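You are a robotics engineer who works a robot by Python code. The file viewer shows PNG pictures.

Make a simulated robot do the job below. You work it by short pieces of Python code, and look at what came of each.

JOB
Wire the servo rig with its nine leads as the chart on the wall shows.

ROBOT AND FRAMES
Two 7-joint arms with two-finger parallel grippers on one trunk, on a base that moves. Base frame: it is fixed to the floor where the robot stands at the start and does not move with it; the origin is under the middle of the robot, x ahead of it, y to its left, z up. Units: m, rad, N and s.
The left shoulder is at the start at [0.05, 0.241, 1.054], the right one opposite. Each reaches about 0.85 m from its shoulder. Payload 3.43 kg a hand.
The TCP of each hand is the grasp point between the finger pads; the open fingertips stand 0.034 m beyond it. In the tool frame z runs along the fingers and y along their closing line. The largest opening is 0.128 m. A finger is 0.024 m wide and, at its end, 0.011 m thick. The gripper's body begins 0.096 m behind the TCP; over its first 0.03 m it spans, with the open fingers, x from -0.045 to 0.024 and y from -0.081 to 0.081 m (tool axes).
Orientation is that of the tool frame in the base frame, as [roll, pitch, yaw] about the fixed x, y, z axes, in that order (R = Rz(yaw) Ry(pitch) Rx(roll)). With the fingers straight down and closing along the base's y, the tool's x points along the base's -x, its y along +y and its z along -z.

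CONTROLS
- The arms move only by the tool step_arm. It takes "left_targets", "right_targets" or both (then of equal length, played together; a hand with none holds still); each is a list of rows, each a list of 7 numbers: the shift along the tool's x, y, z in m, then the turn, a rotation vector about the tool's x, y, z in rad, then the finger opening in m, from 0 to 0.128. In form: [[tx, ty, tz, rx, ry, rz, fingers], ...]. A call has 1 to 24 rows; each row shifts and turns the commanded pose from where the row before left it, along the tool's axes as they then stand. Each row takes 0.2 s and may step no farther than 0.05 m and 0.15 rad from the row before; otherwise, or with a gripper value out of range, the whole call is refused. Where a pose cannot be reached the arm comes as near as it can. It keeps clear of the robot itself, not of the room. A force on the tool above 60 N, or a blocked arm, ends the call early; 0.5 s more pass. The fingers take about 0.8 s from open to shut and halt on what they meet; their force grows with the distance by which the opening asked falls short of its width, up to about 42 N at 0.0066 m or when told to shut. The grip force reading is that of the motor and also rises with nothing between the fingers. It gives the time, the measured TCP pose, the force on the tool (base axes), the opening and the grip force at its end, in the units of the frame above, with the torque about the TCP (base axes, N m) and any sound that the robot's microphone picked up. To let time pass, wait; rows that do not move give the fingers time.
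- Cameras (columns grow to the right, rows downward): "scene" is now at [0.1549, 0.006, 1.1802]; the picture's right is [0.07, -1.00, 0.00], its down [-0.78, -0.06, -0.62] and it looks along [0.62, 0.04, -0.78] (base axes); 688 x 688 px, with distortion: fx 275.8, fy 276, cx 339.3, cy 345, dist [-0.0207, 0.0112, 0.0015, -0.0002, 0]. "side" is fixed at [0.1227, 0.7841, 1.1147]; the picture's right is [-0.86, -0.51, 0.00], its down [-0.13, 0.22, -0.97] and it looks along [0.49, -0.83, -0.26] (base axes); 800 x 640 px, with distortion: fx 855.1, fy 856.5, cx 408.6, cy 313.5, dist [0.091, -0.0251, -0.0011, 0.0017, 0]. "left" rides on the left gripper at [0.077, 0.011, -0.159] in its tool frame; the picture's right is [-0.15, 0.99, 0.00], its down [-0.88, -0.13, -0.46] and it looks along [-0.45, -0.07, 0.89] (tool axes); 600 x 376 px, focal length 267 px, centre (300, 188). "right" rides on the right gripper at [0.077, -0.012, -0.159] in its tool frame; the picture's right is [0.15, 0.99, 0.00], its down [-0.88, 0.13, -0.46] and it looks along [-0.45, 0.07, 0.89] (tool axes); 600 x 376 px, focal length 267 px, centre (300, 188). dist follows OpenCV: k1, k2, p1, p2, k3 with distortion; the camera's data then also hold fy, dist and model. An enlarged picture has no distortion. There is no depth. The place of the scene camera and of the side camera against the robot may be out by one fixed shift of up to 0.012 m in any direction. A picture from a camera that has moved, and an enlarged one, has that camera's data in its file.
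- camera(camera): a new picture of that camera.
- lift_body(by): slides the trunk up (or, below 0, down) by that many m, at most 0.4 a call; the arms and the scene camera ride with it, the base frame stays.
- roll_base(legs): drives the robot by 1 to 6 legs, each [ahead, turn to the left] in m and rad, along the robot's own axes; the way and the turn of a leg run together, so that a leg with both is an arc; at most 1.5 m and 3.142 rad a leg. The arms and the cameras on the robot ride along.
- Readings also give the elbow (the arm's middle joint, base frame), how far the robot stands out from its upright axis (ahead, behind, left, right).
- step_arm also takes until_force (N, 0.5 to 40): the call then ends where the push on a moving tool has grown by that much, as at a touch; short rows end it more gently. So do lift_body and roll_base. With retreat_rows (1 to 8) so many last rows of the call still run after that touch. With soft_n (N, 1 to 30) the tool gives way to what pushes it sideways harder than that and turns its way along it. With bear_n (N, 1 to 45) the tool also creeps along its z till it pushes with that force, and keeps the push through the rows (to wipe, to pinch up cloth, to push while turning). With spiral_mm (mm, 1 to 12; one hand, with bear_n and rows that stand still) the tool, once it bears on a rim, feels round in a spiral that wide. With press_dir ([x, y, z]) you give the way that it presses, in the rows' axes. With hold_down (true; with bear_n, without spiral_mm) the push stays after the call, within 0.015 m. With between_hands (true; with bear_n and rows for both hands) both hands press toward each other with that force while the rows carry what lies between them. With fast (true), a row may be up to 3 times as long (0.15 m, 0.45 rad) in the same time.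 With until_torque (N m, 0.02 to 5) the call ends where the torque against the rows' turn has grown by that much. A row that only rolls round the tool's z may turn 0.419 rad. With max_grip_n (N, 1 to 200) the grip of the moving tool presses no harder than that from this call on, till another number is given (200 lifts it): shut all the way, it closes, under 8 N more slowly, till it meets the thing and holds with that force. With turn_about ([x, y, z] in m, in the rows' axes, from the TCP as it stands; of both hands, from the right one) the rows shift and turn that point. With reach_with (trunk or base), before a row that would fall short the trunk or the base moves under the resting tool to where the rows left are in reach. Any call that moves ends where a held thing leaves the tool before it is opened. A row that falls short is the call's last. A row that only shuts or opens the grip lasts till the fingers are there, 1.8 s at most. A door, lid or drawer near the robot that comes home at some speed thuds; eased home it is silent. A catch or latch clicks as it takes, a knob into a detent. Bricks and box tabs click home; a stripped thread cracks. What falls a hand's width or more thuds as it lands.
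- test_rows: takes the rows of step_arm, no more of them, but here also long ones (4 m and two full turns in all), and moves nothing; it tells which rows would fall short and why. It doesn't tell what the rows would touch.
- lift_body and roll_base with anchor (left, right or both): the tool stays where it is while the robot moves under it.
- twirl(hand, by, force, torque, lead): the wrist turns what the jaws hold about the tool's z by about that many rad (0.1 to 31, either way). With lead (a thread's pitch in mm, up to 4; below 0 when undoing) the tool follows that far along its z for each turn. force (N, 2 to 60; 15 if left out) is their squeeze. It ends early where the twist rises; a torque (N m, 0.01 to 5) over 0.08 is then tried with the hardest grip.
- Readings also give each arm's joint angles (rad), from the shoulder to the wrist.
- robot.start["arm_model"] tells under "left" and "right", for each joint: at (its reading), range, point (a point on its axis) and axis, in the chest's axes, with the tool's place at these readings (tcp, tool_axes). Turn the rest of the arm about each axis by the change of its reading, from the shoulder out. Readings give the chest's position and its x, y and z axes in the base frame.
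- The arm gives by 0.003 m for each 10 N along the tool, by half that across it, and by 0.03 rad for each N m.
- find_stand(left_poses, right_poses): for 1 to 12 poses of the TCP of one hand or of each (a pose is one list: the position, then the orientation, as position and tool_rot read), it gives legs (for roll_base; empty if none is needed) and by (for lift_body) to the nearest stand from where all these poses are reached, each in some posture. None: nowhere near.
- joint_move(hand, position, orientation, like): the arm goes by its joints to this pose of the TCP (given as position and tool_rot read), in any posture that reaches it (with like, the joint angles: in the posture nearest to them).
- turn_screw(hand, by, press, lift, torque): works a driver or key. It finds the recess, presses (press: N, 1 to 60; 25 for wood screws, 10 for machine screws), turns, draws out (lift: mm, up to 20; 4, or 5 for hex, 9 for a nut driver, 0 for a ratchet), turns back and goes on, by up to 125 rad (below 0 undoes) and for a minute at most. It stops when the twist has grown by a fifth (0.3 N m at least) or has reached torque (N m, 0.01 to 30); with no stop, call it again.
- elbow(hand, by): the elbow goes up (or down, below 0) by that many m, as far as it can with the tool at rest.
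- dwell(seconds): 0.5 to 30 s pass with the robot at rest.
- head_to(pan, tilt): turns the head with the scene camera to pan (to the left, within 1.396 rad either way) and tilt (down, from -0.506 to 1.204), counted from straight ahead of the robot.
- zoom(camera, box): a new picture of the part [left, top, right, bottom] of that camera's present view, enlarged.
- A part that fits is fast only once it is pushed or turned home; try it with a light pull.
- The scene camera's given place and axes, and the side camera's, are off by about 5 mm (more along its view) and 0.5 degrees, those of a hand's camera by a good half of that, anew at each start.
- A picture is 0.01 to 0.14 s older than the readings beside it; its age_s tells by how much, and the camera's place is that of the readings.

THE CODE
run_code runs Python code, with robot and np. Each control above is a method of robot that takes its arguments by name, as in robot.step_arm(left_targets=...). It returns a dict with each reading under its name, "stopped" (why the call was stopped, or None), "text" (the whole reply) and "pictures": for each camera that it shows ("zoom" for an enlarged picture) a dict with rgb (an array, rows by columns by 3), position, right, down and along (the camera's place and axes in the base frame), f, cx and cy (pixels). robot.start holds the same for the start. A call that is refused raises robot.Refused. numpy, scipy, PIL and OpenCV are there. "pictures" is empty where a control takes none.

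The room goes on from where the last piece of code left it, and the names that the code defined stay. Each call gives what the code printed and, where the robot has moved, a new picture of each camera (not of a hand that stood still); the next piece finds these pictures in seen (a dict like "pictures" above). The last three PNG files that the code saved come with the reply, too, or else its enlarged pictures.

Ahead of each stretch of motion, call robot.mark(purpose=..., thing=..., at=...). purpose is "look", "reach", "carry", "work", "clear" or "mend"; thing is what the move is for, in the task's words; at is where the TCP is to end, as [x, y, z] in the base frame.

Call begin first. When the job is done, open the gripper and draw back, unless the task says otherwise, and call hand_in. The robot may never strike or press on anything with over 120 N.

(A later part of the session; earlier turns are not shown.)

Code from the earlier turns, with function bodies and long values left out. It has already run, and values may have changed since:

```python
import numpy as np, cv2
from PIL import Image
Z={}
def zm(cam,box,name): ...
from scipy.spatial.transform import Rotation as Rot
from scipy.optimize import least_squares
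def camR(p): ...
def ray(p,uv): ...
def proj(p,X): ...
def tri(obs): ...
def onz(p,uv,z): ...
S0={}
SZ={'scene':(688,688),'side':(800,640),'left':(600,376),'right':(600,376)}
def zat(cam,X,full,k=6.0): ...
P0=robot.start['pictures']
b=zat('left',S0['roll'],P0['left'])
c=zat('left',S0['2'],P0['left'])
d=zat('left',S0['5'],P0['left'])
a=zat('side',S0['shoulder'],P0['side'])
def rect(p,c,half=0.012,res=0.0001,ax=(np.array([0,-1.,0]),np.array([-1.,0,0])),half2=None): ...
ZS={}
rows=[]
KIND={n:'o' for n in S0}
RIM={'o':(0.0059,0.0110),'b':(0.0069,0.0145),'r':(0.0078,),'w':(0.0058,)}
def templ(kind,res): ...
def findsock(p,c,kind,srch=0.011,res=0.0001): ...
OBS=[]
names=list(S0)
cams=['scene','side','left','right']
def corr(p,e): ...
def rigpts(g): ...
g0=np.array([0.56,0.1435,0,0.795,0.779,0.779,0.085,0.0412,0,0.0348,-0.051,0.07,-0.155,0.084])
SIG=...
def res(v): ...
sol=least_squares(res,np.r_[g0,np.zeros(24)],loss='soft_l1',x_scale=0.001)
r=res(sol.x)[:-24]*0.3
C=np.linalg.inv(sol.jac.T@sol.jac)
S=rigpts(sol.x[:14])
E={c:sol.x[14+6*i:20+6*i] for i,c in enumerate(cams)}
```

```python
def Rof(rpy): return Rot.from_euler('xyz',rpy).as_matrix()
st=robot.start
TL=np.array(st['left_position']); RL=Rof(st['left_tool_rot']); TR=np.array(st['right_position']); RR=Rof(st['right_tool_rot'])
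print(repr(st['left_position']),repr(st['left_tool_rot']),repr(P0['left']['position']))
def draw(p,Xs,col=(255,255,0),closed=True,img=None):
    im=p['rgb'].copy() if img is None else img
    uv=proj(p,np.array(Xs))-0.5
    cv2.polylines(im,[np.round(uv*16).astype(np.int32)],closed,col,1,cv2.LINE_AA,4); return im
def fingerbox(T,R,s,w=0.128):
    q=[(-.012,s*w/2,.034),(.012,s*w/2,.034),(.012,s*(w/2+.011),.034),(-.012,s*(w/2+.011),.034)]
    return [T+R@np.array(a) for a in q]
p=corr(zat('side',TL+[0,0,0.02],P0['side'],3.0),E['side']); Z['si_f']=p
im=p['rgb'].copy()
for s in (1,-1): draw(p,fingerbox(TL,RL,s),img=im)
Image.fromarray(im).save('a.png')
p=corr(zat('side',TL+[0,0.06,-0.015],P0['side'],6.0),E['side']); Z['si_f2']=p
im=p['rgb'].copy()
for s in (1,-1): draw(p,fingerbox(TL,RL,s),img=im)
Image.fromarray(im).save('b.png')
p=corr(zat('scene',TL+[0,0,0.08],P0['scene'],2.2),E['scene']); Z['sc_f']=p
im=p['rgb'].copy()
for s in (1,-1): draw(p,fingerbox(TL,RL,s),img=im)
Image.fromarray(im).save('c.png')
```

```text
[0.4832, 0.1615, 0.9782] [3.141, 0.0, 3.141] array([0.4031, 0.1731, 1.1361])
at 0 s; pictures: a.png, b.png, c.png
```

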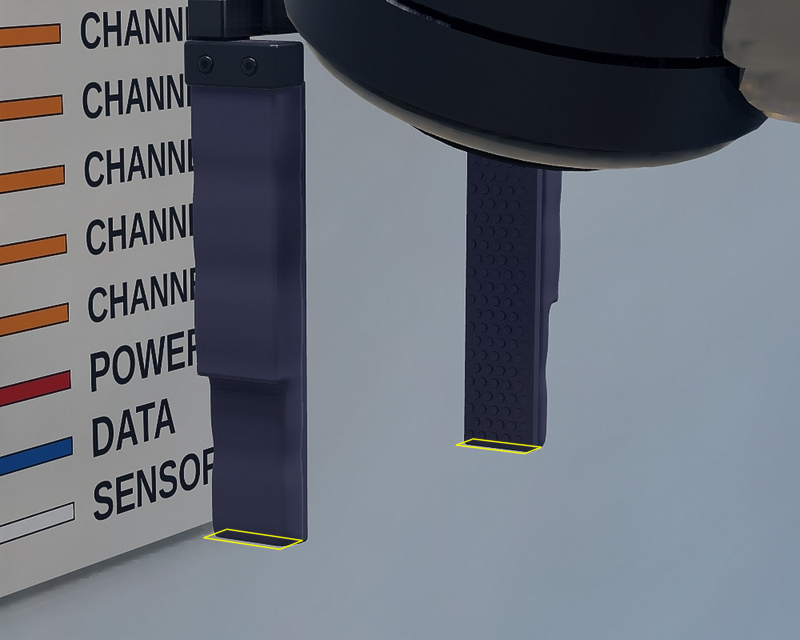

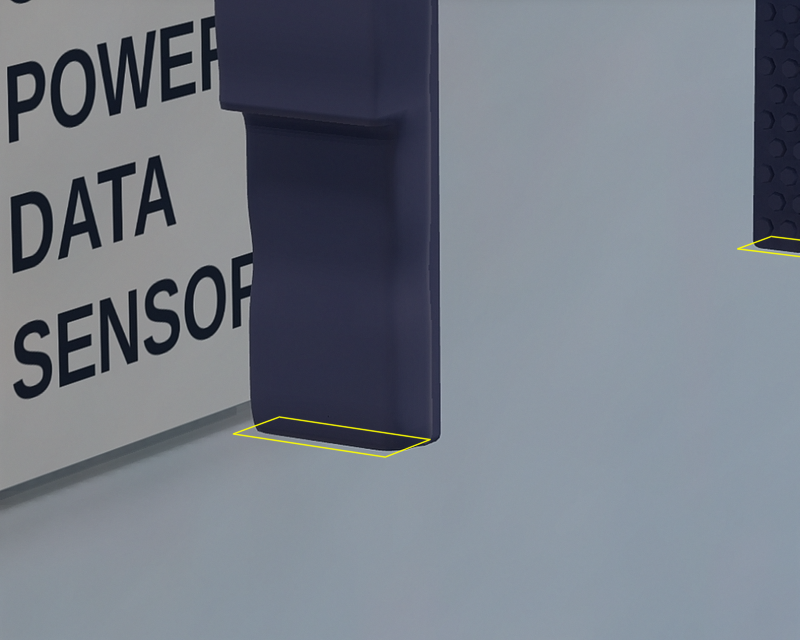

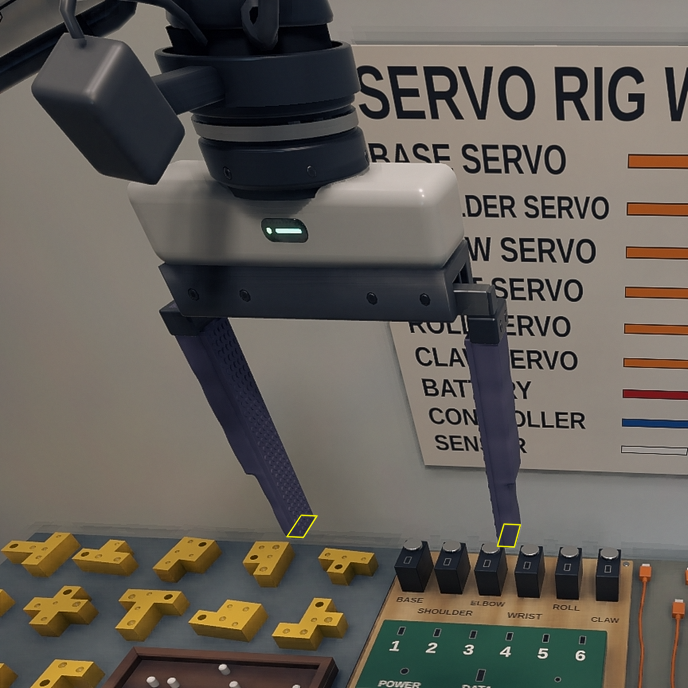

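```python
def res(v):
    g=np.r_[v[:4],v[4],v[4],0.095,0.042,0,0.035,-0.051,0.070,-0.156,0.085]; g[3]=v[4]+0.010
    L=rigpts(g); Ee={c:v[5+6*i:11+6*i] for i,c in enumerate(cams)}; r=[]
    for c,n,p,uv,s in OBS: r+=list((proj(corr(p,Ee[c]),L[n])[0]-uv)/0.3)
    for c in cams: r+=list(Ee[c]/SIG[c])
    r.append(v[3]); res.L=L
    return np.array(r)
sol=least_squares(res,np.r_[0.5588,0.1437,0,0,0.776,np.zeros(24)],loss='soft_l1',x_scale=0.001)
r=res(sol.x)[:-25]*0.3; print(sol.x[:5],r.std(),abs(r).max()); print(sol.x[5:].reshape(4,6))
S=res.L; E={c:sol.x[5+6*i:11+6*i] for i,c in enumerate(cams)}
ims=[]
for cam in ['scene','left','right','side']:
    p=corr(zat(cam,[0.385,-0.128,0.745],P0[cam]),E[cam]); Z['n6_'+cam]=p
    im,_=rect(p,[0.385,-0.128,0.746],0.018,0.0001,half2=0.026); ims.append(im)
Image.fromarray(np.hstack(ims)).save('a.png')
p=Z['n6_side']; uv=proj(p,[0.385,-0.128,0.745])[0].astype(int); print(uv)
Image.fromarray(cv2.resize(p['rgb'][uv[1]-100:uv[1]+100,uv[0]-150:uv[0]+150],None,fx=4,fy=4,interpolation=cv2.INTER_CUBIC)).save('b.png')
```

```text
[ 0.5591  0.1434  0.0005 -0.      0.777 ] 0.3711241106741341 1.266197534622279
[[-0.0002 -0.      0.0002 -0.0055 -0.0041 -0.0013]
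 [ 0.0033  0.0036 -0.0002  0.      0.0011 -0.0019]
 [-0.0007  0.0019 -0.0022 -0.0034 -0.002   0.0043]
 [ 0.001  -0.0008  0.002   0.0019 -0.0011 -0.007 ]]
[377 303]
at 0 s; pictures: a.png, b.png
```

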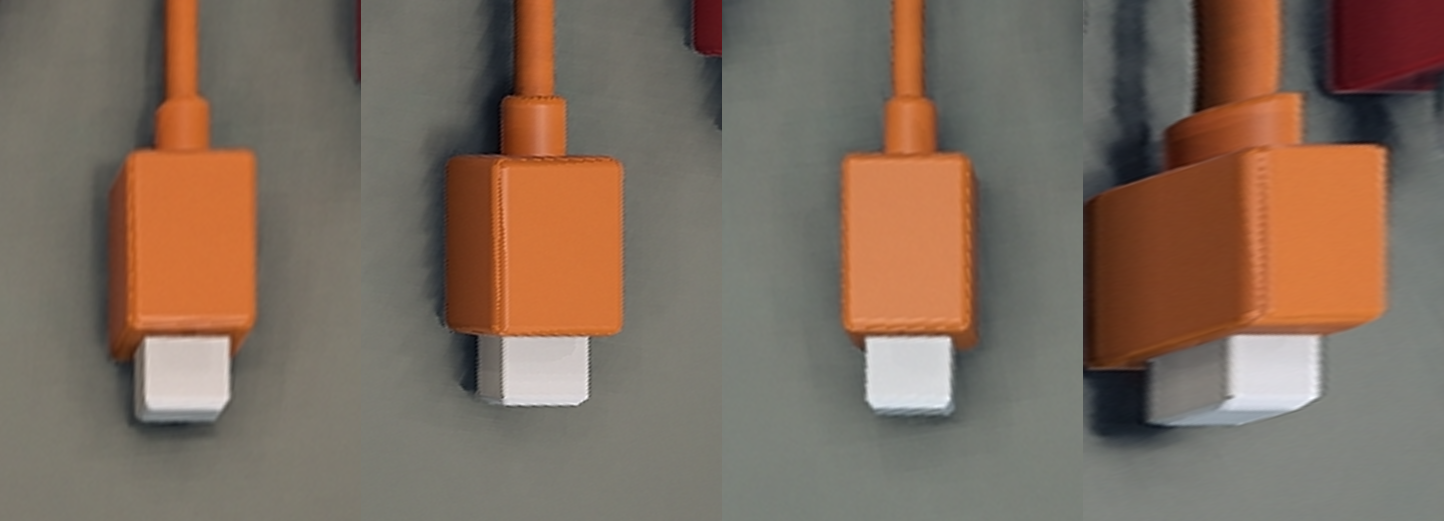

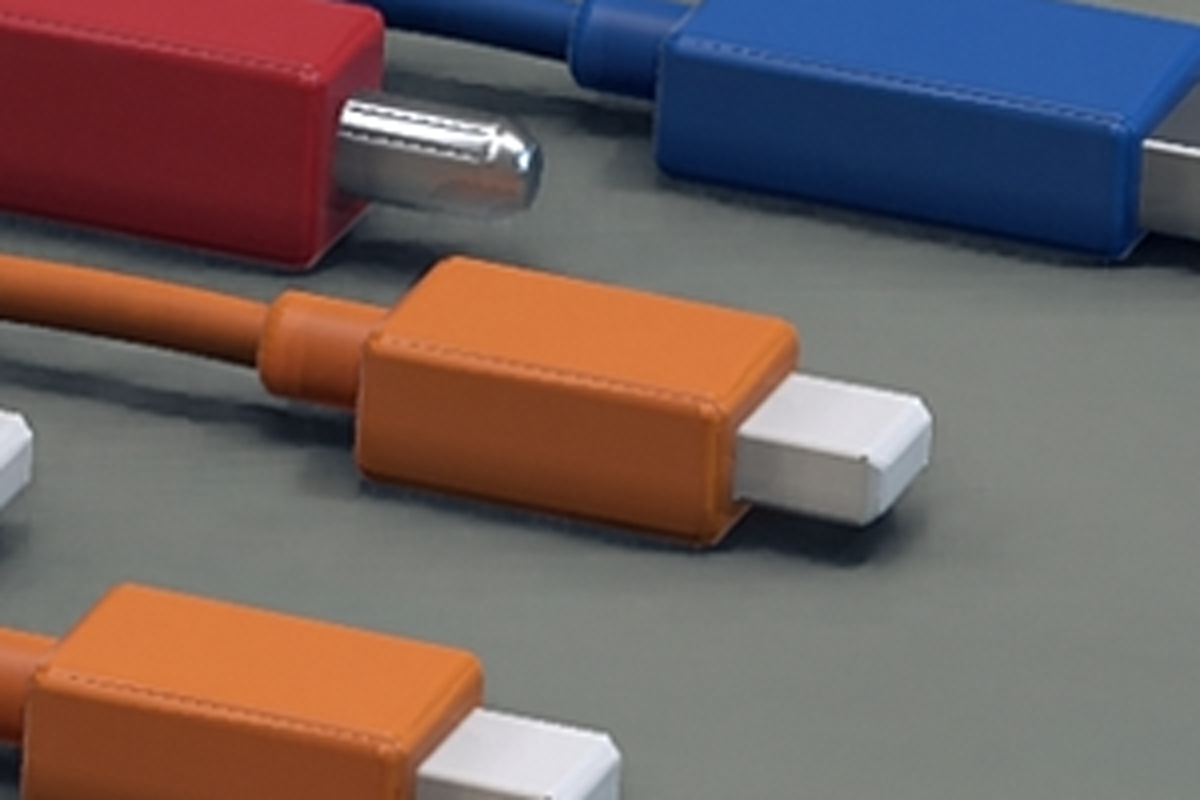

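```python
def res(v):
    g=np.r_[v[:3],v[4]+v[3],v[4],v[4],v[29],0.042,0,0.035,v[30],0.070,v[31],0.085]
    L=rigpts(g); Ee={c:v[5+6*i:11+6*i] for i,c in enumerate(cams)}; r=[]
    for c,n,p,uv,s in OBS: r+=list((proj(corr(p,Ee[c]),L[n])[0]-uv)/0.2)
    for c in cams: r+=list(Ee[c]/SIG[c])
    res.L=L
    return np.array(r)
sol=least_squares(res,np.r_[0.5588,0.1437,0,0.01,0.776,np.zeros(24),0.095,-0.051,-0.156],loss='soft_l1',x_scale=0.001)
r=res(sol.x)[:-24]*0.2; print(sol.x[:5],sol.x[29:],r.std(),abs(r).max()); print(sol.x[5:29].reshape(4,6))
S=res.L; E={c:sol.x[5+6*i:11+6*i] for i,c in enumerate(cams)}

from scipy.spatial import ConvexHull
from scipy.ndimage import map_coordinates
# plug frame: origin at the shoulder centre, x=u (towards tip), y=w (wide), z=v (thin)
DIM={'o':[.018,.013,.008,.0075,.009,.004],'b':[.024,.017,.009,.011,.012,.005],'r':[.026,.011,.011,.0095,.0055,.0055],'w':[.021,.0095,.0095,.014,.0035,.0035]}
def boxpts(x0,x1,w,h): return np.array([[x,y,z] for x in (x0,x1) for y in (-w/2,w/2) for z in (-h/2,h/2)])
def cylpts(x0,x1,d,n=16):
    a=np.arange(n)*2*np.pi/n; return np.array([[x,d/2*np.cos(t),d/2*np.sin(t)] for x in (x0,x1) for t in a])
def parts(kind,d):
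    b=0.0005
    body=np.vstack([boxpts(-d[0],0,d[1]-2*b,d[2]-2*b),boxpts(-d[0]+b,-b,d[1],d[2]-2*b),boxpts(-d[0]+b,-b,d[1]-2*b,d[2])])
    ch={'o':.001,'b':.0025,'r':.0018,'w':.0016}[kind]
    if kind in 'ob': tip=np.vstack([boxpts(0,d[3]-ch,d[4],d[5]),boxpts(d[3]-ch,d[3],d[4]-1.2*ch,d[5]-min(1.2*ch,0.6*d[5]))])
    else: tip=np.vstack([cylpts(0,d[3]-ch,d[4]),cylpts(d[3]-ch,d[3],d[4]*0.5)])
    rel=cylpts(-d[0]-0.006,-d[0],0.0052)
    return body,tip,rel
def feat(p,kind):
    im=cv2.GaussianBlur(p['rgb'].astype(np.float32),(0,0),0.8); s=im.sum(2)+45
    if kind in 'or': c=(im[...,0]-im[...,2])/s*3 if kind=='o' else (im[...,0]-im[...,1])/s*3
    elif kind=='b': c=(im[...,2]-im[...,0])/s*3
    else: c=np.log(s)
    return c,np.log(s)
def hullpoly(uv): return uv[ConvexHull(uv).vertices].astype(np.float32)
def fingerpts(T,R,w,s):
    return np.array([T+R@np.array([x,s*(w/2+y),z]) for x in (-.0125,.0125) for y in (-0.0003,.0115) for z in (.0345,-.09)])
def fitplug(views,kind,pos,R,dims=None,free=(),sig=(.01,.01,.01,.3,.3,.3),occ=None,rng=(0.002,0.0012,0.0006,0.0004),usetip=True,tiponly=False):
    d=np.array(DIM[kind] if dims is None else dims,float); F=[feat(p,kind) for p in views]
    pos0=np.array(pos,float); R0=np.array(R); x=np.zeros(6+len(free)); free=list(free); sig=np.array(sig,float)
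    def model(x):
        dd=d.copy(); dd[free]+=x[6:]; Rm=R0@Rot.from_rotvec(x[3:6]).as_matrix(); pm=pos0+R0@x[:3]
        return [q@Rm.T+pm for q in parts(kind,dd)],pm,Rm,dd
    for rg in rng:
        M=model(x)[0]; ms=[]
        for vi,p in enumerate(views):
            UV=[proj(p,m) for m in M]; HP=[hullpoly(u) for u in UV]
            oc=[hullpoly(proj(p,o)) for o in (occ[vi] if occ else [])]
            sc=p['f']/np.dot(M[0].mean(0)-p['position'],p['along']); H,W=F[vi][0].shape
            for k in ((0,1) if usetip else (0,)):
                h=ConvexHull(UV[k]).vertices; cen=UV[k].mean(0)
                for a,b in zip(h,np.roll(h,-1)):
                    A,B=UV[k][a],UV[k][b]; Ln=np.linalg.norm(B-A)
                    if Ln<0.001*sc: continue
                    n=np.array([(B-A)[1],-(B-A)[0]])/Ln
                    if n@(A-cen)<0: n=-n
                    m=max(2,int(Ln/(0.0006*sc)))
                    for t in (np.arange(m)+.5)/m:
                        q=A+t*(B-A)
                        if not(8<q[0]<W-8 and 8<q[1]<H-8): continue
                        if any(cv2.pointPolygonTest(HP[j],(float(q[0]),float(q[1])),True)>-0.0003*sc for j in range(3) if j!=k): continue
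                        if any(cv2.pointPolygonTest(o,(float(q[0]),float(q[1])),True)>-0.0003*sc for o in oc): continue
                        s=np.arange(-rg*sc-1,rg*sc+1.01,0.5); pp=q+s[:,None]*n-0.5
                        ch=F[vi][0] if k==0 else F[vi][1]
                        g=-np.gradient(map_coordinates(ch,[pp[:,1],pp[:,0]],order=1,mode='nearest'))*2
                        if (k==1 and kind!='o') or (k==0 and kind=='w'): g=abs(g)
                        i=(g*np.exp(-(s/(1.5*rg*sc+1))**2))[1:-1].argmax()+1
                        if g[i]<0.035: continue
                        den=g[i-1]-2*g[i]+g[i+1]; o=np.clip(0.5*(g[i-1]-g[i+1])/den,-1,1) if den<0 else 0
                        ms.append((vi,k,a,b,t,n,q+(s[i]+0.5*o)*n,sc))
        if len(ms)<8: break
        vi_=np.array([m[0] for m in ms]); off=np.array([0,len(M[0])]); ia=np.array([m[2]+off[m[1]] for m in ms]); ib=np.array([m[3]+off[m[1]] for m in ms])
        t_=np.array([m[4] for m in ms])[:,None]; n_=np.array([m[5] for m in ms]); q_=np.array([m[6] for m in ms]); sc_=np.array([m[7] for m in ms])
        def rs(x):
            Mx=model(x)[0]; Pn=np.vstack(Mx[:2]); U=np.array([proj(p,Pn) for p in views])
            e=(((1-t_)*U[vi_,ia]+t_*U[vi_,ib]-q_)*n_).sum(1)/sc_/(rg/4)
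            e=np.sign(e)*np.sqrt(np.log1p(e*e))
            return np.r_[e,x[:6]/sig*2,x[6:]/0.003]
        so=least_squares(rs,x,x_scale=np.r_[[.001]*3,[.1]*3,[.001]*len(free)]); x=so.x
    M,pm,Rm,dd=model(x)
    q=(len(ms),float(np.median(abs(so.fun[:len(ms)]))*rg/4*1000)) if len(ms)>=8 else (0,9)
    return dict(pos=pm,R=Rm,d=dd,q=q,kind=kind)
def showplug(p,f,half=0.022,out=300,extra=()):
    M=[q@f['R'].T+f['pos'] for q in parts(f['kind'],f['d'])]
    c=proj(p,f['pos']-f['R'][:,0]*0.006)[0]; sc=p['f']/np.dot(f['pos']-p['position'],p['along']); k=out/(2*half*sc)
    A=np.array([[k,0,out/2-k*(c[0]-.5)-.5],[0,k,out/2-k*(c[1]-.5)-.5]]); im=cv2.warpAffine(p['rgb'],A,(out,out),flags=cv2.INTER_CUBIC)
    for m,col in [(M[0],(0,255,255)),(M[1],(0,255,0))]+[(e,(255,255,0)) for e in extra]:
        h=(hullpoly(proj(p,m))-c)*k+out/2-.5
        cv2.polylines(im,[np.round(h*16).astype(np.int32)],True,col,1,cv2.LINE_AA,4)
    return im
RN=np.diag([-1.,-1,1]); RF=np.eye(3)
vs=[corr(zat(c,[0.385,-0.128,0.745],P0[c]),E[c]) for c in cams]
f=fitplug(vs,'o',[0.3775,-0.129,0.744],RN,free=range(6),rng=(.003,.002,.0012,.0006,.0004)); print(f)
Image.fromarray(np.hstack([showplug(p,f) for p in vs])).save('a.png')
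```

```text
[0.5584 0.1435 0.0011 0.01   0.7769] [ 0.0945 -0.051  -0.156 ] 0.1257775718528546 0.5279465448325027
[[ 0.0005 -0.0003 -0.0001 -0.0072 -0.0056 -0.0018]
 [ 0.0032  0.0043  0.0004  0.0005  0.0019 -0.0024]
 [-0.0005  0.0028 -0.0021  0.0009 -0.0027  0.0035]
 [ 0.001  -0.0012  0.0018  0.0019 -0.0009 -0.0077]]
{'pos': array([ 0.3769, -0.1287,  0.7446]), 'R': array([[-0.9999,  0.0066, -0.009 ],
       [-0.0064, -0.9998, -0.0176],
       [-0.0092, -0.0175,  0.9998]]), 'd': array([0.0177, 0.0127, 0.0076, 0.0072, 0.0084, 0.0037]), 'q': (431, 0.051351927370043016), 'kind': 'o'}
at 0 s; pictures: a.png
```

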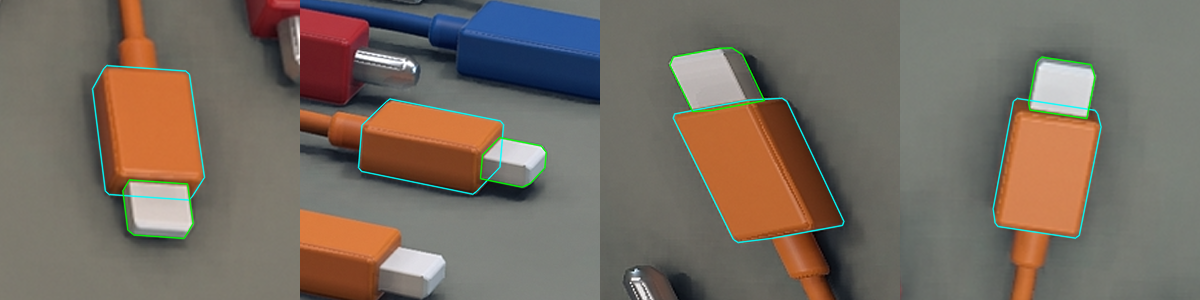

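```python
DIM['o']=list(f['d'])
pl=corr(Z['leads'],E['scene'])
far={'o1':(125,51),'o2':(191,121),'o3':(215,58),'o4':(268,115),'o5':(308,75),'o6':(357,119),'r':(393,66),'b':(443,116),'w':(479,76)}
near={'o1':(93,472),'o2':(167,600),'o3':(245,487),'o4':(298,590),'o5':(350,514),'o6':(419,598),'r':(469,538),'b':(543,621),'w':(586,540)}
PF={};PN={}; ims=[]
for n in near:
    k=n[0]; X=onz(pl,near[n],0.746); X[2]=0.7407+DIM[k][2]/2
    cs=['scene','left']+(['right','side'] if n not in('o1',) else [])
    vs=[corr(zat(c,X,P0[c]),E[c]) for c in cs]
    f=fitplug(vs,k,X,RN,free=range(6) if k!='o' else (),rng=(.003,.003,.002,.0012,.0006,.0004),sig=(.01,.01,.003,.05,.05,.2)); PN[n]=f
    print(n,f['pos'],f['R'][:,0],f['d'],f['q'])
    if k!='o': DIM[k]=list(f['d']); ims.append(np.hstack([showplug(p,f) for p in vs]))
Image.fromarray(np.vstack(ims)).save('a.png')
ims=[]
for n in far:
    k=n[0]; X=onz(pl,far[n],0.7407+DIM[k][2]); X[2]=0.7407+DIM[k][2]/2
    cs=['scene','side']
    vs=[corr(zat(c,X,P0[c]),E[c]) for c in cs]
    f=fitplug(vs if n!='o1' else vs[:1],k,X,RF,rng=(.003,.002,.0012,.0006,.0004),sig=(.01,.01,.001 if n!='o1' else .0001,.02,.02,.2)); PF[n]=f
    print(n,f['pos'],f['R'][:,0],f['q'],'len',np.linalg.norm(f['pos']-PN[n]['pos']))
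    ims.append(np.vstack([showplug(p,f,out=170) for p in vs]))
Image.fromarray(np.hstack(ims)).save('b.png')
sc=corr(P0['scene'],E['scene']); si=corr(P0['side'],E['side'])
print('table corners',onz(pl,(494,54),.7407),onz(corr(Z['s_far'],E['side']),(342,155),.7407),onz(corr(Z['s_near'],E['side']),(799,226),.7407))
ch=corr(Z['chart'],E['scene'])
print('chart bl',tri([(ch,(113,535)),(si,(131,371))]))
print('board corner',onz(corr(Z['rig'],E['scene']),(643,97),.7527),onz(corr(Z['rig'],E['scene']),(607,620),.7527))
print('green corner',onz(corr(Z['rig'],E['scene']),(596,221),.7769),onz(corr(Z['rig'],E['scene']),(584,352),.7769))
print('wheel front',onz(sc,(400,545),.1),onz(sc,(287,533),.1))
```

```text
o1 [0.4266 0.0043 0.7448] [-0.9998  0.0207 -0.0078] [0.0177 0.0127 0.0076 0.0072 0.0084 0.0037] (195, 0.06222233394393928)
o2 [ 0.3684 -0.028   0.7446] [-0.9994  0.0332 -0.0041] [0.0177 0.0127 0.0076 0.0072 0.0084 0.0037] (415, 0.04082784097587266)
o3 [ 0.4234 -0.061   0.7446] [-0.9994 -0.0315 -0.0119] [0.0177 0.0127 0.0076 0.0072 0.0084 0.0037] (414, 0.04903943250359944)
o4 [ 0.3769 -0.0807  0.7446] [-1.     -0.0013 -0.0013] [0.0177 0.0127 0.0076 0.0072 0.0084 0.0037] (429, 0.04123879361147602)
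o5 [ 0.4129 -0.1047  0.7446] [-1.     -0.0043 -0.0067] [0.0177 0.0127 0.0076 0.0072 0.0084 0.0037] (423, 0.04444318404677071)
o6 [ 0.3769 -0.1287  0.7446] [-1.     -0.0055 -0.0077] [0.0177 0.0127 0.0076 0.0072 0.0084 0.0037] (430, 0.04834077814900813)
r [ 0.4049 -0.1526  0.7463] [-1.     -0.0011  0.0068] [0.0256 0.0104 0.0107 0.0057 0.0013 0.0055] (529, 0.05064174682374361)
b [ 0.3711 -0.1767  0.7445] [-1.     -0.0013 -0.0034] [0.0235 0.0157 0.0072 0.009  0.0116 0.0047] (553, 0.05321069622460805)
w [ 0.4089 -0.2003  0.746 ] [-0.9992  0.0289  0.0291] [0.0218 0.01   0.0095 0.0153 0.     0.0035] (542, 0.07496345645341669)
o1 [ 0.7103 -0.0007  0.7445] [ 0.9999 -0.0152 -0.0028] (83, 0.08409032707490409) len 0.2837779118676085
o2 [ 0.652  -0.0381  0.7447] [ 0.9996 -0.0269 -0.0041] (172, 0.06416255251671996) len 0.2836828122928201
o3 [ 0.7073 -0.0523  0.7444] [ 0.9993  0.0359 -0.0045] (120, 0.04717687937122509) len 0.2839940734479713
o4 [ 0.6605 -0.0805  0.7447] [ 1.      0.002  -0.0036] (170, 0.035032761405743094) len 0.28363280763805965
o5 [ 0.6967 -0.1044  0.7445] [ 1.      0.0008 -0.0018] (168, 0.04195431989738922) len 0.2838549986905693
o6 [ 0.6606 -0.1284  0.7446] [ 1.      0.0021 -0.0047] (172, 0.04523775131222763) len 0.28370556540850456
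r [ 0.7044 -0.1524  0.746 ] [ 1.     -0.0026 -0.0096] (205, 0.06912156772786586) len 0.2995295495197468
b [ 0.6665 -0.1763  0.7446] [ 1.     -0.0071 -0.0053] (218, 0.07035381438754341) len 0.2953883383546088
w [ 0.7009 -0.2007  0.7447] [ 0.9987 -0.014  -0.0483] (213, 0.11372889672338633) len 0.2919858355734995
table corners [ 0.7317 -0.2156  0.7407] [ 0.7319 -0.2149  0.7407] [ 0.3424 -0.2154  0.7407]
chart bl (array([0.7455, 0.2403, 0.8407]), [np.float64(0.0004680741475949708), np.float64(0.00046807414759524274)])
board corner [0.7113 0.0141 0.7527] [0.3556 0.0137 0.7527]
green corner [0.5729 0.034  0.7769] [0.4825 0.0334 0.7769]
wheel front [ 0.2052 -0.1812  0.1   ] [0.2093 0.1841 0.1   ]
at 0 s; pictures: a.png, b.png
```

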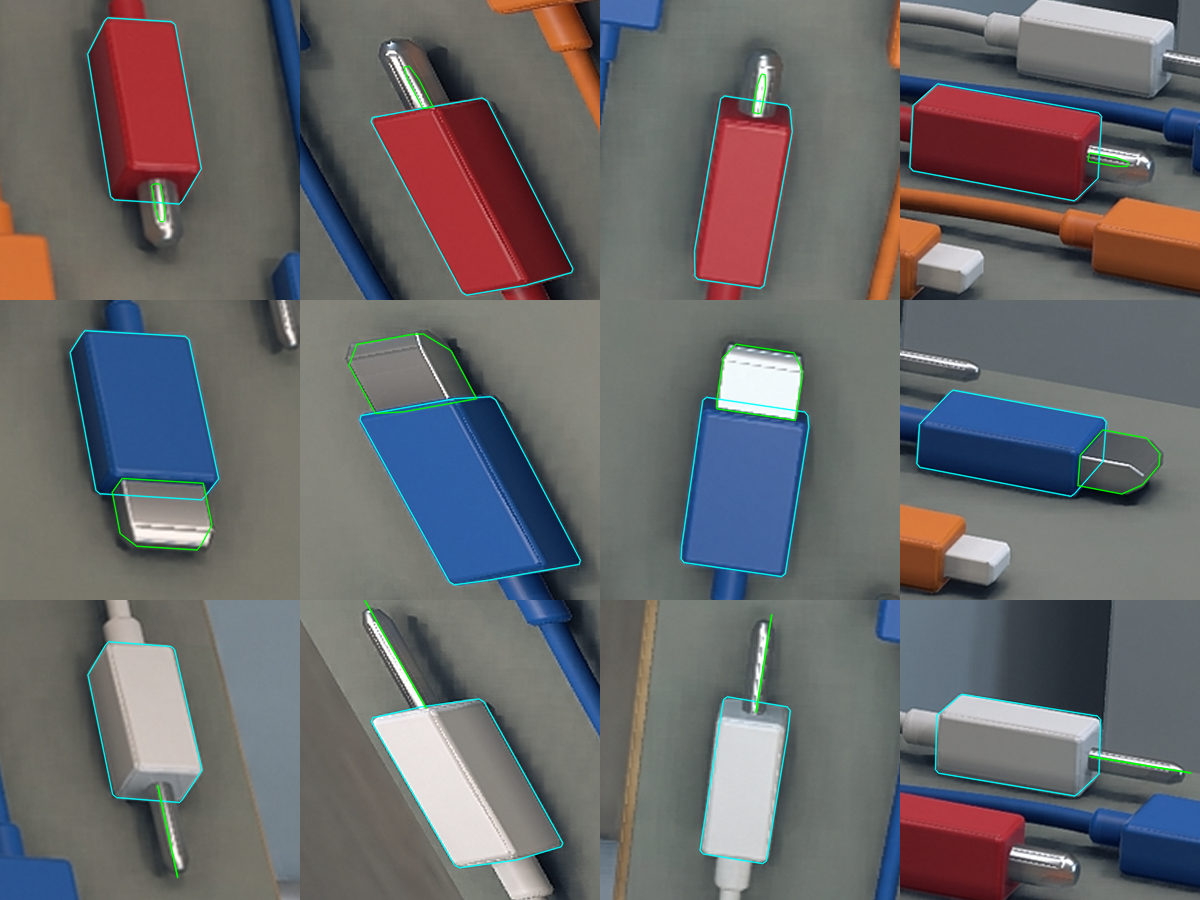

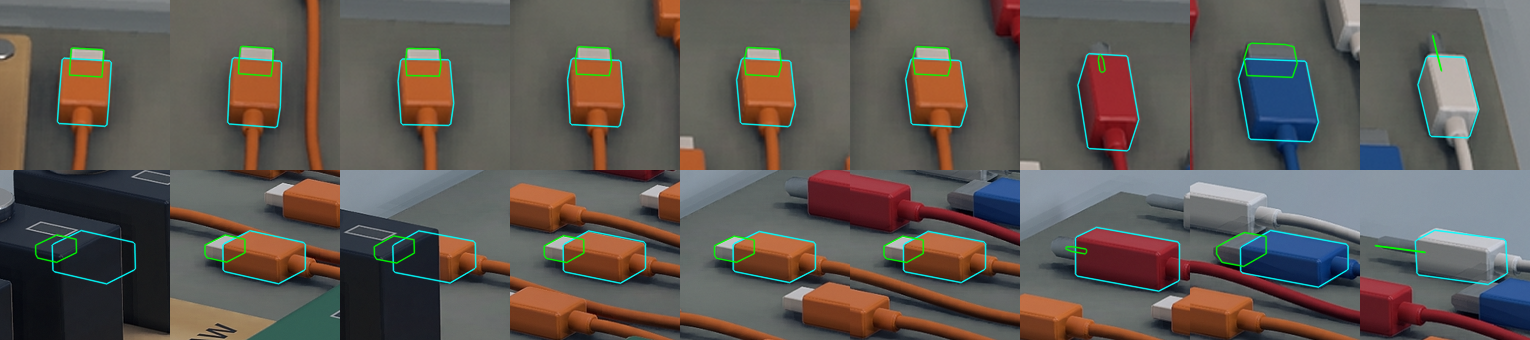

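```python
DIM['r']=[.0256,.0106,.0106,.0092,.0054,.0054]; DIM['w']=[.0218,.0097,.0097,.014,.0035,.0035]; DIM['b']=[.0236,.0157,.0074,.0095,.0117,.0045]
def onplane(p,uv,X0,n):
    o,d=ray(p,uv); return o+d*np.dot(np.array(X0)-o,n)/np.dot(d,n)
p=Z['sc_f']
for nm,uv in {'rail bl':(178,315),'rail br':(455,319),'rail tl':(160,266),'rail tr':(452,265),'white l':(129,190),'white r':(462,200),'white l2':(150,250),'white r2':(465,245),'white tl':(170,160),'white tr':(450,165),'cam':(35,75),'cam2':(150,183),'cam3':(183,130),'cam4':(110,37)}.items():
    print(nm,[RL.T@(onplane(p,uv,TL+RL@[x,0,0],RL[:,0])-TL) for x in ((0.024,0.0,-0.024) if 'cam' not in nm else (0.06,.08,0.1))])
p=corr(zat('side',TL+[0,0.03,0.13],P0['side'],3.0),E['side']); im=p['rgb'].copy()
for z in (-.096,-.126,-.156):
    draw(p,[TL+RL@[x,y,z] for x,y in((-.045,-.081),(-.045,.081),(.024,.081),(.024,-.081))],img=im)
Image.fromarray(im).save('a.png')
p=corr(robot.zoom(camera='side',box=[600,0,800,160])['pictures']['zoom'],E['side']); im=p['rgb'].copy()
for z in (-.096,-.126,-.156):
    draw(p,[TR+RR@[x,y,z] for x,y in((-.045,-.081),(-.045,.081),(.024,.081),(.024,-.081))],img=im)
Image.fromarray(im).save('b.png')
p=Z['sc_f']; im=p['rgb'].copy()
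for z in (-.096,-.126,-.156):
    draw(p,[TL+RL@[x,y,z] for x,y in((-.045,-.081),(-.045,.081),(.024,.081),(.024,-.081))],img=im)
Image.fromarray(im).save('c.png')
```

```text
rail bl [array([ 0.024 ,  0.0665, -0.0969]), array([-0.    ,  0.084 , -0.0886]), array([-0.024 ,  0.1016, -0.0802])]
rail br [array([ 0.024 , -0.0654, -0.0983]), array([-0.    , -0.0583, -0.0901]), array([-0.024 , -0.0511, -0.0819])]
rail tl [array([ 0.024 ,  0.0637, -0.1159]), array([ 0.    ,  0.081 , -0.1091]), array([-0.024 ,  0.0983, -0.1023])]
rail tr [array([ 0.024 , -0.0682, -0.1187]), array([-0.    , -0.0612, -0.1121]), array([-0.024 , -0.0543, -0.1055])]
white l [array([ 0.024 ,  0.0612, -0.1417]), array([-0.    ,  0.0783, -0.1369]), array([-0.024 ,  0.0954, -0.1321])]
white r [array([ 0.024 , -0.0766, -0.1403]), array([-0.    , -0.0703, -0.1354]), array([-0.024 , -0.0641, -0.1305])]
white l2 [array([ 0.024 ,  0.0647, -0.1217]), array([-0.    ,  0.0821, -0.1153]), array([-0.024 ,  0.0995, -0.109 ])]
white r2 [array([ 0.024 , -0.0751, -0.1257]), array([ 0.    , -0.0687, -0.1197]), array([-0.024 , -0.0623, -0.1136])]
white tl [array([ 0.024 ,  0.0382, -0.151 ]), array([-0.    ,  0.0535, -0.147 ]), array([-0.024 ,  0.0689, -0.1429])]
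white tr [array([ 0.024 , -0.0739, -0.1507]), array([-0.    , -0.0674, -0.1466]), array([-0.024 , -0.0609, -0.1426])]
cam [array([ 0.06  ,  0.0488, -0.1772]), array([ 0.08  ,  0.0335, -0.1791]), array([ 0.1   ,  0.0182, -0.181 ])]
cam2 [array([ 0.06  ,  0.0263, -0.1509]), array([ 0.08  ,  0.0127, -0.1547]), array([ 0.1   , -0.0009, -0.1586])]
cam3 [array([ 0.06  ,  0.0062, -0.1647]), array([ 0.08  , -0.0059, -0.1675]), array([ 0.1   , -0.018 , -0.1703])]
cam4 [array([ 0.06  ,  0.0178, -0.1855]), array([ 0.08  ,  0.0048, -0.1867]), array([ 0.1   , -0.0081, -0.188 ])]
at 0 s; pictures: a.png, b.png, c.png
```

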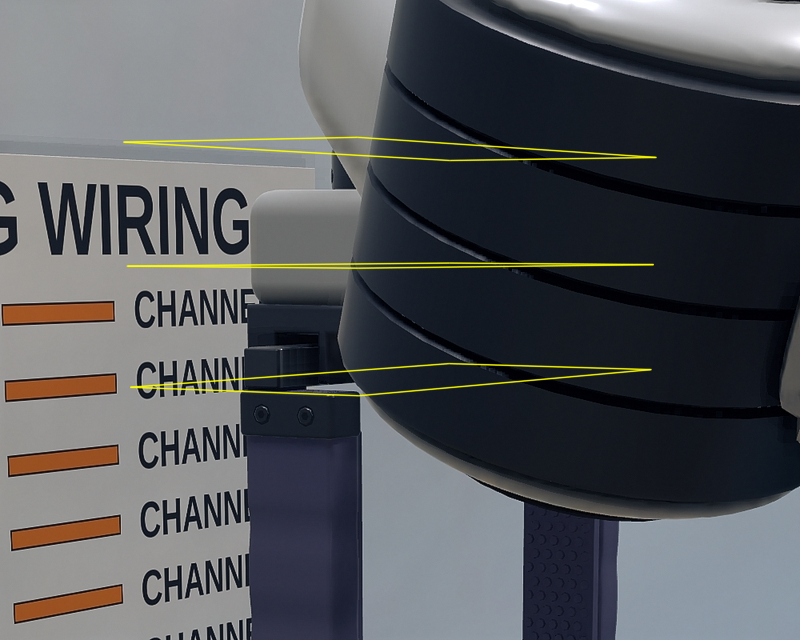

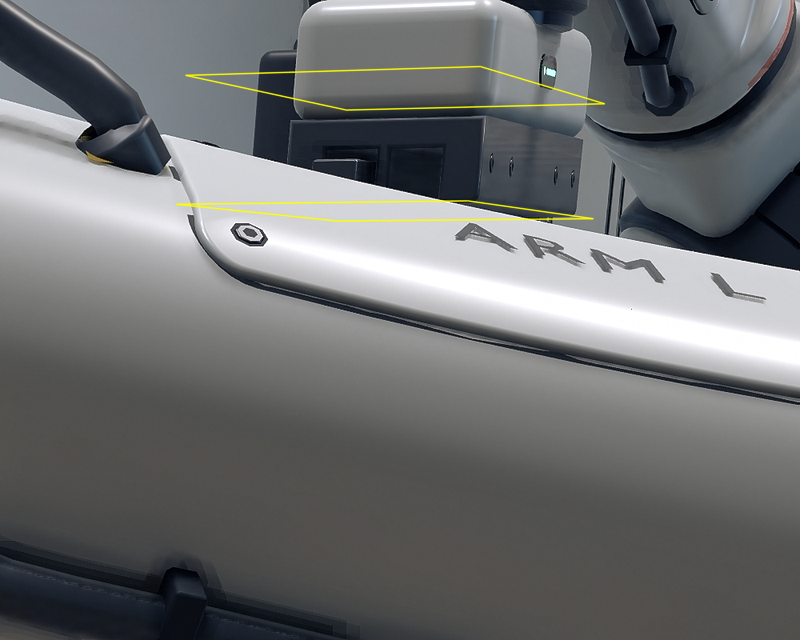

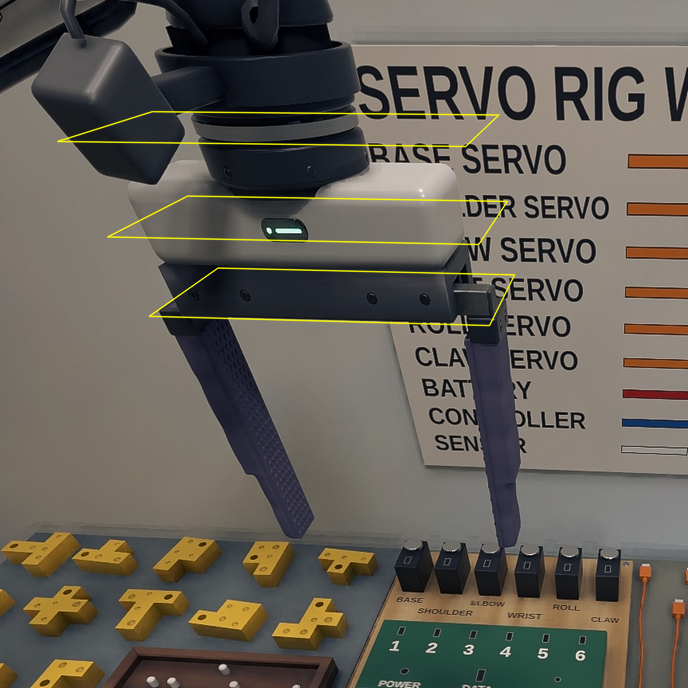

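```python
AM=robot.start['arm_model']
def fk(h,q,chest):
    m=AM[h]; R=np.eye(3); t=np.zeros(3); pts=[]
    for i in range(7):
        a=np.array(m['axis'][i]); a=a/np.linalg.norm(a); p=np.array(m['point'][i]); pts.append(R@p+t+chest)
        Ri=Rot.from_rotvec(a*(q[i]-m['at'][i])).as_matrix(); t=t+R@(p-Ri@p); R=R@Ri
    A=np.array(m['tool_axes']).T; u,s,vt=np.linalg.svd(A)
    return R@np.array(m['tcp'])+t+chest,R@(u@vt),np.array(pts)
def ik(h,T,R,q0,chest,w=0.01,mid=0.0):
    lo,hi=np.array(AM[h]['range']).T; q0=np.clip(q0,lo+.03,hi-.03); c=(lo+hi)/2
    def r(q):
        t,Rm,_=fk(h,q,chest); return np.r_[(t-T)*10,Rot.from_matrix(Rm.T@R).as_rotvec()*2,(q-q0)*w,mid*((q-c)/(hi-lo)*2)**3]
    s=least_squares(r,q0,bounds=(lo+.02,hi-.02)); return s.x,np.linalg.norm(s.fun[:3])/10,np.linalg.norm(s.fun[3:6])/2
def toolR(u,v,th):
    u=np.array(u,float); v=np.array(v,float); z=np.sin(th)*u-np.cos(th)*v; x=np.cos(th)*u+np.sin(th)*v
    return np.c_[x,np.cross(z,x),z]
TH=np.radians(62); X_,Y_,Z_=np.eye(3)
Rpick=toolR(X_,Z_,TH); RinsR=toolR(-Z_,-Y_,TH); RinsL=toolR(-Z_,Y_,TH); Rhang=np.c_[-Y_,np.cross(-Z_,-Y_),-Z_]
def tcp(tip,R): return np.array(tip)-0.034*R[:,2]
for chest in ([0.10,0,1.054],[0.10,0,1.12],[0.13,0,1.10]):
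    chest=np.array(chest); print(chest)
    q=np.array([1.2,0.6,-1.0,1.8,-1,1.2,1.4])
    for nm,T,R in [('pick o1',[0.70,0,0.752],Rpick),('pick w',[0.69,-0.2,0.752],Rpick),('lifted',[0.48,-0.08,0.98],toolR(X_,Z_,0.2)),('hang',[0.50,-0.08,1.02],Rhang),('ch5',[0.558,0.091,0.785],RinsR),('ch1',[0.558,0.231,0.785],RinsR),('wrist',[0.653,0.123,0.795],RinsR),('ctl',[0.402,0.143,0.79],RinsR),('power',[0.507,0.214,0.79],RinsR)]:
        q,e,er=ik('right',tcp(T,R),R,q,chest,mid=0.05); print(' R',nm,q.round(2),round(e,4),round(er,3),fk('right',q,chest)[2][3].round(2))
    q=np.array([1.5,0.6,-1.3,1.5,-1.2,1.4,2.4])
    for nm,T,R in [('take',[0.50,0.0,0.86],RinsL),('base',[0.653,0.249,0.795],RinsL),('roll',[0.653,0.081,0.795],RinsL),('ch4',[0.558,0.126,0.785],RinsL),('batt',[0.402,0.229,0.785],RinsL),('sensor',[0.507,0.073,0.785],RinsL)]:
        q,e,er=ik('left',tcp(T,R),R,q,chest,mid=0.05); print(' L',nm,q.round(2),round(e,4),round(er,3),fk('left',q,chest)[2][3].round(2))
print('leg foot',onz(sc,(393,488),0.0),onz(sc,(170,468),0.0), 'wheel',onz(sc,(400,545),.12),onz(sc,(400,545),.07))
print(robot.find_stand(left_poses=[list(tcp([0.653,0.249,0.795],RinsL))+list(Rot.from_matrix(RinsL).as_euler('xyz'))],right_poses=[list(tcp([0.653,0.123,0.795],RinsR))+list(Rot.from_matrix(RinsR).as_euler('xyz')),list(tcp([0.558,0.231,0.785],RinsR))+list(Rot.from_matrix(RinsR).as_euler('xyz'))])['text'])
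```

```text
[0.1   0.    1.054]
 R pick o1 [ 1.52  0.12 -2.1   1.71 -2.81  1.39  2.06] 0.0001 0.001 [ 0.46 -0.26  1.03]
 R pick w [ 1.9   0.45 -2.55  2.03 -2.84  1.14  2.3 ] 0.008 0.112 [ 0.42 -0.37  1.13]
 R lifted [ 2.26  0.51 -1.67  1.96 -1.12  1.55  1.43] 0.0 0.0 [ 0.37 -0.37  1.23]
 R hang [ 2.43  0.38 -1.93  1.61 -0.79  1.58  2.66] 0.0 0.0 [ 0.35 -0.34  1.27]
 R ch5 [ 1.74  0.27 -1.88  1.58 -1.21  0.85  2.74] 0.0001 0.001 [ 0.45 -0.31  1.1 ]
 R ch1 [ 1.58 -0.15 -1.69  1.14 -1.36  1.    2.8 ] 0.0001 0.001 [ 0.45 -0.18  1.05]
 R wrist [ 1.55  0.04 -1.61  0.98 -1.25  1.14  2.44] 0.0 0.0 [ 0.46 -0.23  1.05]
 R ctl [ 2.43 -0.23 -2.33  2.01  0.01  0.13  2.26] 0.0001 0.001 [ 0.36 -0.16  1.27]
 R power [ 1.99 -0.18 -2.14  1.44 -0.81  0.59  2.77] 0.0001 0.001 [ 0.43 -0.17  1.17]
 L take [ 1.9   0.63 -1.8   1.97 -1.18  0.97  2.8 ] 0.0001 0.001 [0.4  0.41 1.13]
 L base [ 1.54  0.87 -1.59  1.23 -1.11  1.36  1.88] 0.0 0.0 [0.37 0.46 1.05]
 L roll [ 1.55  0.59 -1.6   1.33 -1.2   1.2   2.24] 0.0 0.0 [0.42 0.4  1.05]
 L ch4 [ 1.5   0.91 -1.57  1.81 -1.3   1.15  2.39] 0.0 0.0 [0.35 0.47 1.04]
 L batt [ 1.12  1.55 -1.24  2.33 -1.28  1.16  2.25] 0.0001 0.001 [0.17 0.55 1.05]
 L sensor [ 1.43  0.87 -1.51  2.01 -1.45  1.13  2.66] 0.0001 0.001 [0.36 0.46 1.03]
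[0.1  0.   1.12]
 R pick o1 [ 1.47  0.01 -2.28  1.56 -2.84  1.31  2.23] 0.0001 0.002 [ 0.46 -0.23  1.08]
 R pick w [ 1.72  0.36 -2.55  1.87 -2.84  1.16  2.34] 0.0121 0.172 [ 0.44 -0.34  1.15]
 R lifted [ 2.13  0.52 -1.71  2.08 -1.28  1.46  1.52] 0.0 0.0 [ 0.39 -0.38  1.27]
 R hang [ 2.33  0.41 -1.95  1.75 -0.89  1.44  2.73] 0.0 0.001 [ 0.37 -0.35  1.32]
 R ch5 [ 1.37  0.3  -1.62  1.53 -1.58  1.    2.76] 0.0001 0.001 [ 0.45 -0.31  1.06]
 R ch1 [ 1.32 -0.16 -1.55  1.08 -1.64  1.05  2.76] 0.0001 0.001 [ 0.44 -0.17  1.05]
 R wrist [ 1.39  0.02 -1.54  0.93 -1.41  1.1   2.39] 0.0 0.0 [ 0.46 -0.23  1.06]
 R ctl [ 2.23 -0.31 -2.41  1.97  0.4  -0.01  1.8 ] 0.0001 0.002 [ 0.39 -0.14  1.29]
 R power [ 1.63 -0.1  -1.94  1.39 -1.36  0.73  2.98] 0.0001 0.002 [ 0.46 -0.19  1.13]
 L take [ 1.5   0.65 -1.56  1.98 -1.51  1.09  2.86] 0.0001 0.001 [0.41 0.41 1.1 ]
 L base [ 1.35  0.84 -1.49  1.19 -1.2   1.3   1.82] 0.0 0.0 [0.37 0.46 1.07]
 L roll [ 1.38  0.57 -1.54  1.29 -1.31  1.15  2.19] 0.0 0.0 [0.42 0.39 1.07]
 L ch4 [ 1.28  0.89 -1.49  1.76 -1.44  1.1   2.35] 0.0 0.0 [0.35 0.47 1.06]
 L batt [ 0.89  1.5  -1.24  2.27 -1.44  1.01  2.2 ] 0.0001 0.001 [0.18 0.55 1.1 ]
 L sensor [ 1.13  0.83 -1.35  1.96 -1.65  1.15  2.61] 0.0001 0.001 [0.35 0.46 1.03]
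[0.13 0.   1.1 ]
 R pick o1 [ 1.49  0.04 -2.23  1.7  -2.84  1.42  2.22] 0.0001 0.002 [ 0.49 -0.24  1.06]
 R pick w [ 1.77  0.39 -2.55  2.02 -2.84  1.26  2.36] 0.0127 0.168 [ 0.47 -0.35  1.14]
 R lifted [ 2.19  0.53 -1.66  2.14 -1.2   1.48  1.58] 0.0 0.0 [ 0.41 -0.38  1.26]
 R hang [ 2.42  0.43 -1.94  1.82 -0.82  1.45  2.77] 0.0 0.001 [ 0.38 -0.35  1.31]
 R ch5 [ 1.34  0.33 -1.54  1.68 -1.67  1.08  2.88] 0.0001 0.001 [ 0.47 -0.32  1.03]
 R ch1 [ 1.31 -0.12 -1.49  1.25 -1.74  1.12  2.9 ] 0.0001 0.001 [ 0.48 -0.18  1.02]
 R wrist [ 1.42  0.1  -1.56  1.15 -1.44  1.09  2.55] 0.0 0.0 [ 0.49 -0.25  1.05]
 R ctl [ 1.4   0.16 -1.69  2.06  1.18 -1.07  0.39] 0.0 0.0 [ 0.48 -0.27  1.05]
 R power [ 1.31 -0.03 -1.53  1.52  1.33 -1.12 -0.03] 0.0 0.0 [ 0.48 -0.21  1.02]
 L take [ 1.59  0.68 -1.6   2.09 -1.48  1.07  2.96] 0.0001 0.001 [0.43 0.42 1.1 ]
 L base [ 1.39  0.95 -1.5   1.38 -1.2   1.28  1.91] 0.0 0.0 [0.37 0.48 1.07]
 L roll [ 1.42  0.65 -1.56  1.47 -1.32  1.14  2.3 ] 0.0 0.0 [0.44 0.41 1.06]
 L ch4 [ 1.31  0.96 -1.49  1.91 -1.45  1.1   2.43] 0.0 0.0 [0.37 0.48 1.05]
 L batt [ 0.86  1.62 -1.2   2.39 -1.4   0.99  2.21] 0.0001 0.001 [0.19 0.55 1.1 ]
 L sensor [ 1.12  0.88 -1.32  2.1  -1.66  1.18  2.71] 0.0001 0.001 [0.37 0.47 1.01]
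leg foot [ 0.3887 -0.1815  0.    ] [0.393  0.7165 0.    ] wheel [ 0.2043 -0.1777  0.12  ] [ 0.2066 -0.1863  0.07  ]
legs: [[0.0, 0.464], [0.1677, 0.0], [0.0, -0.464]]
by: 0.0
at 0 s; pictures: scene, side
```

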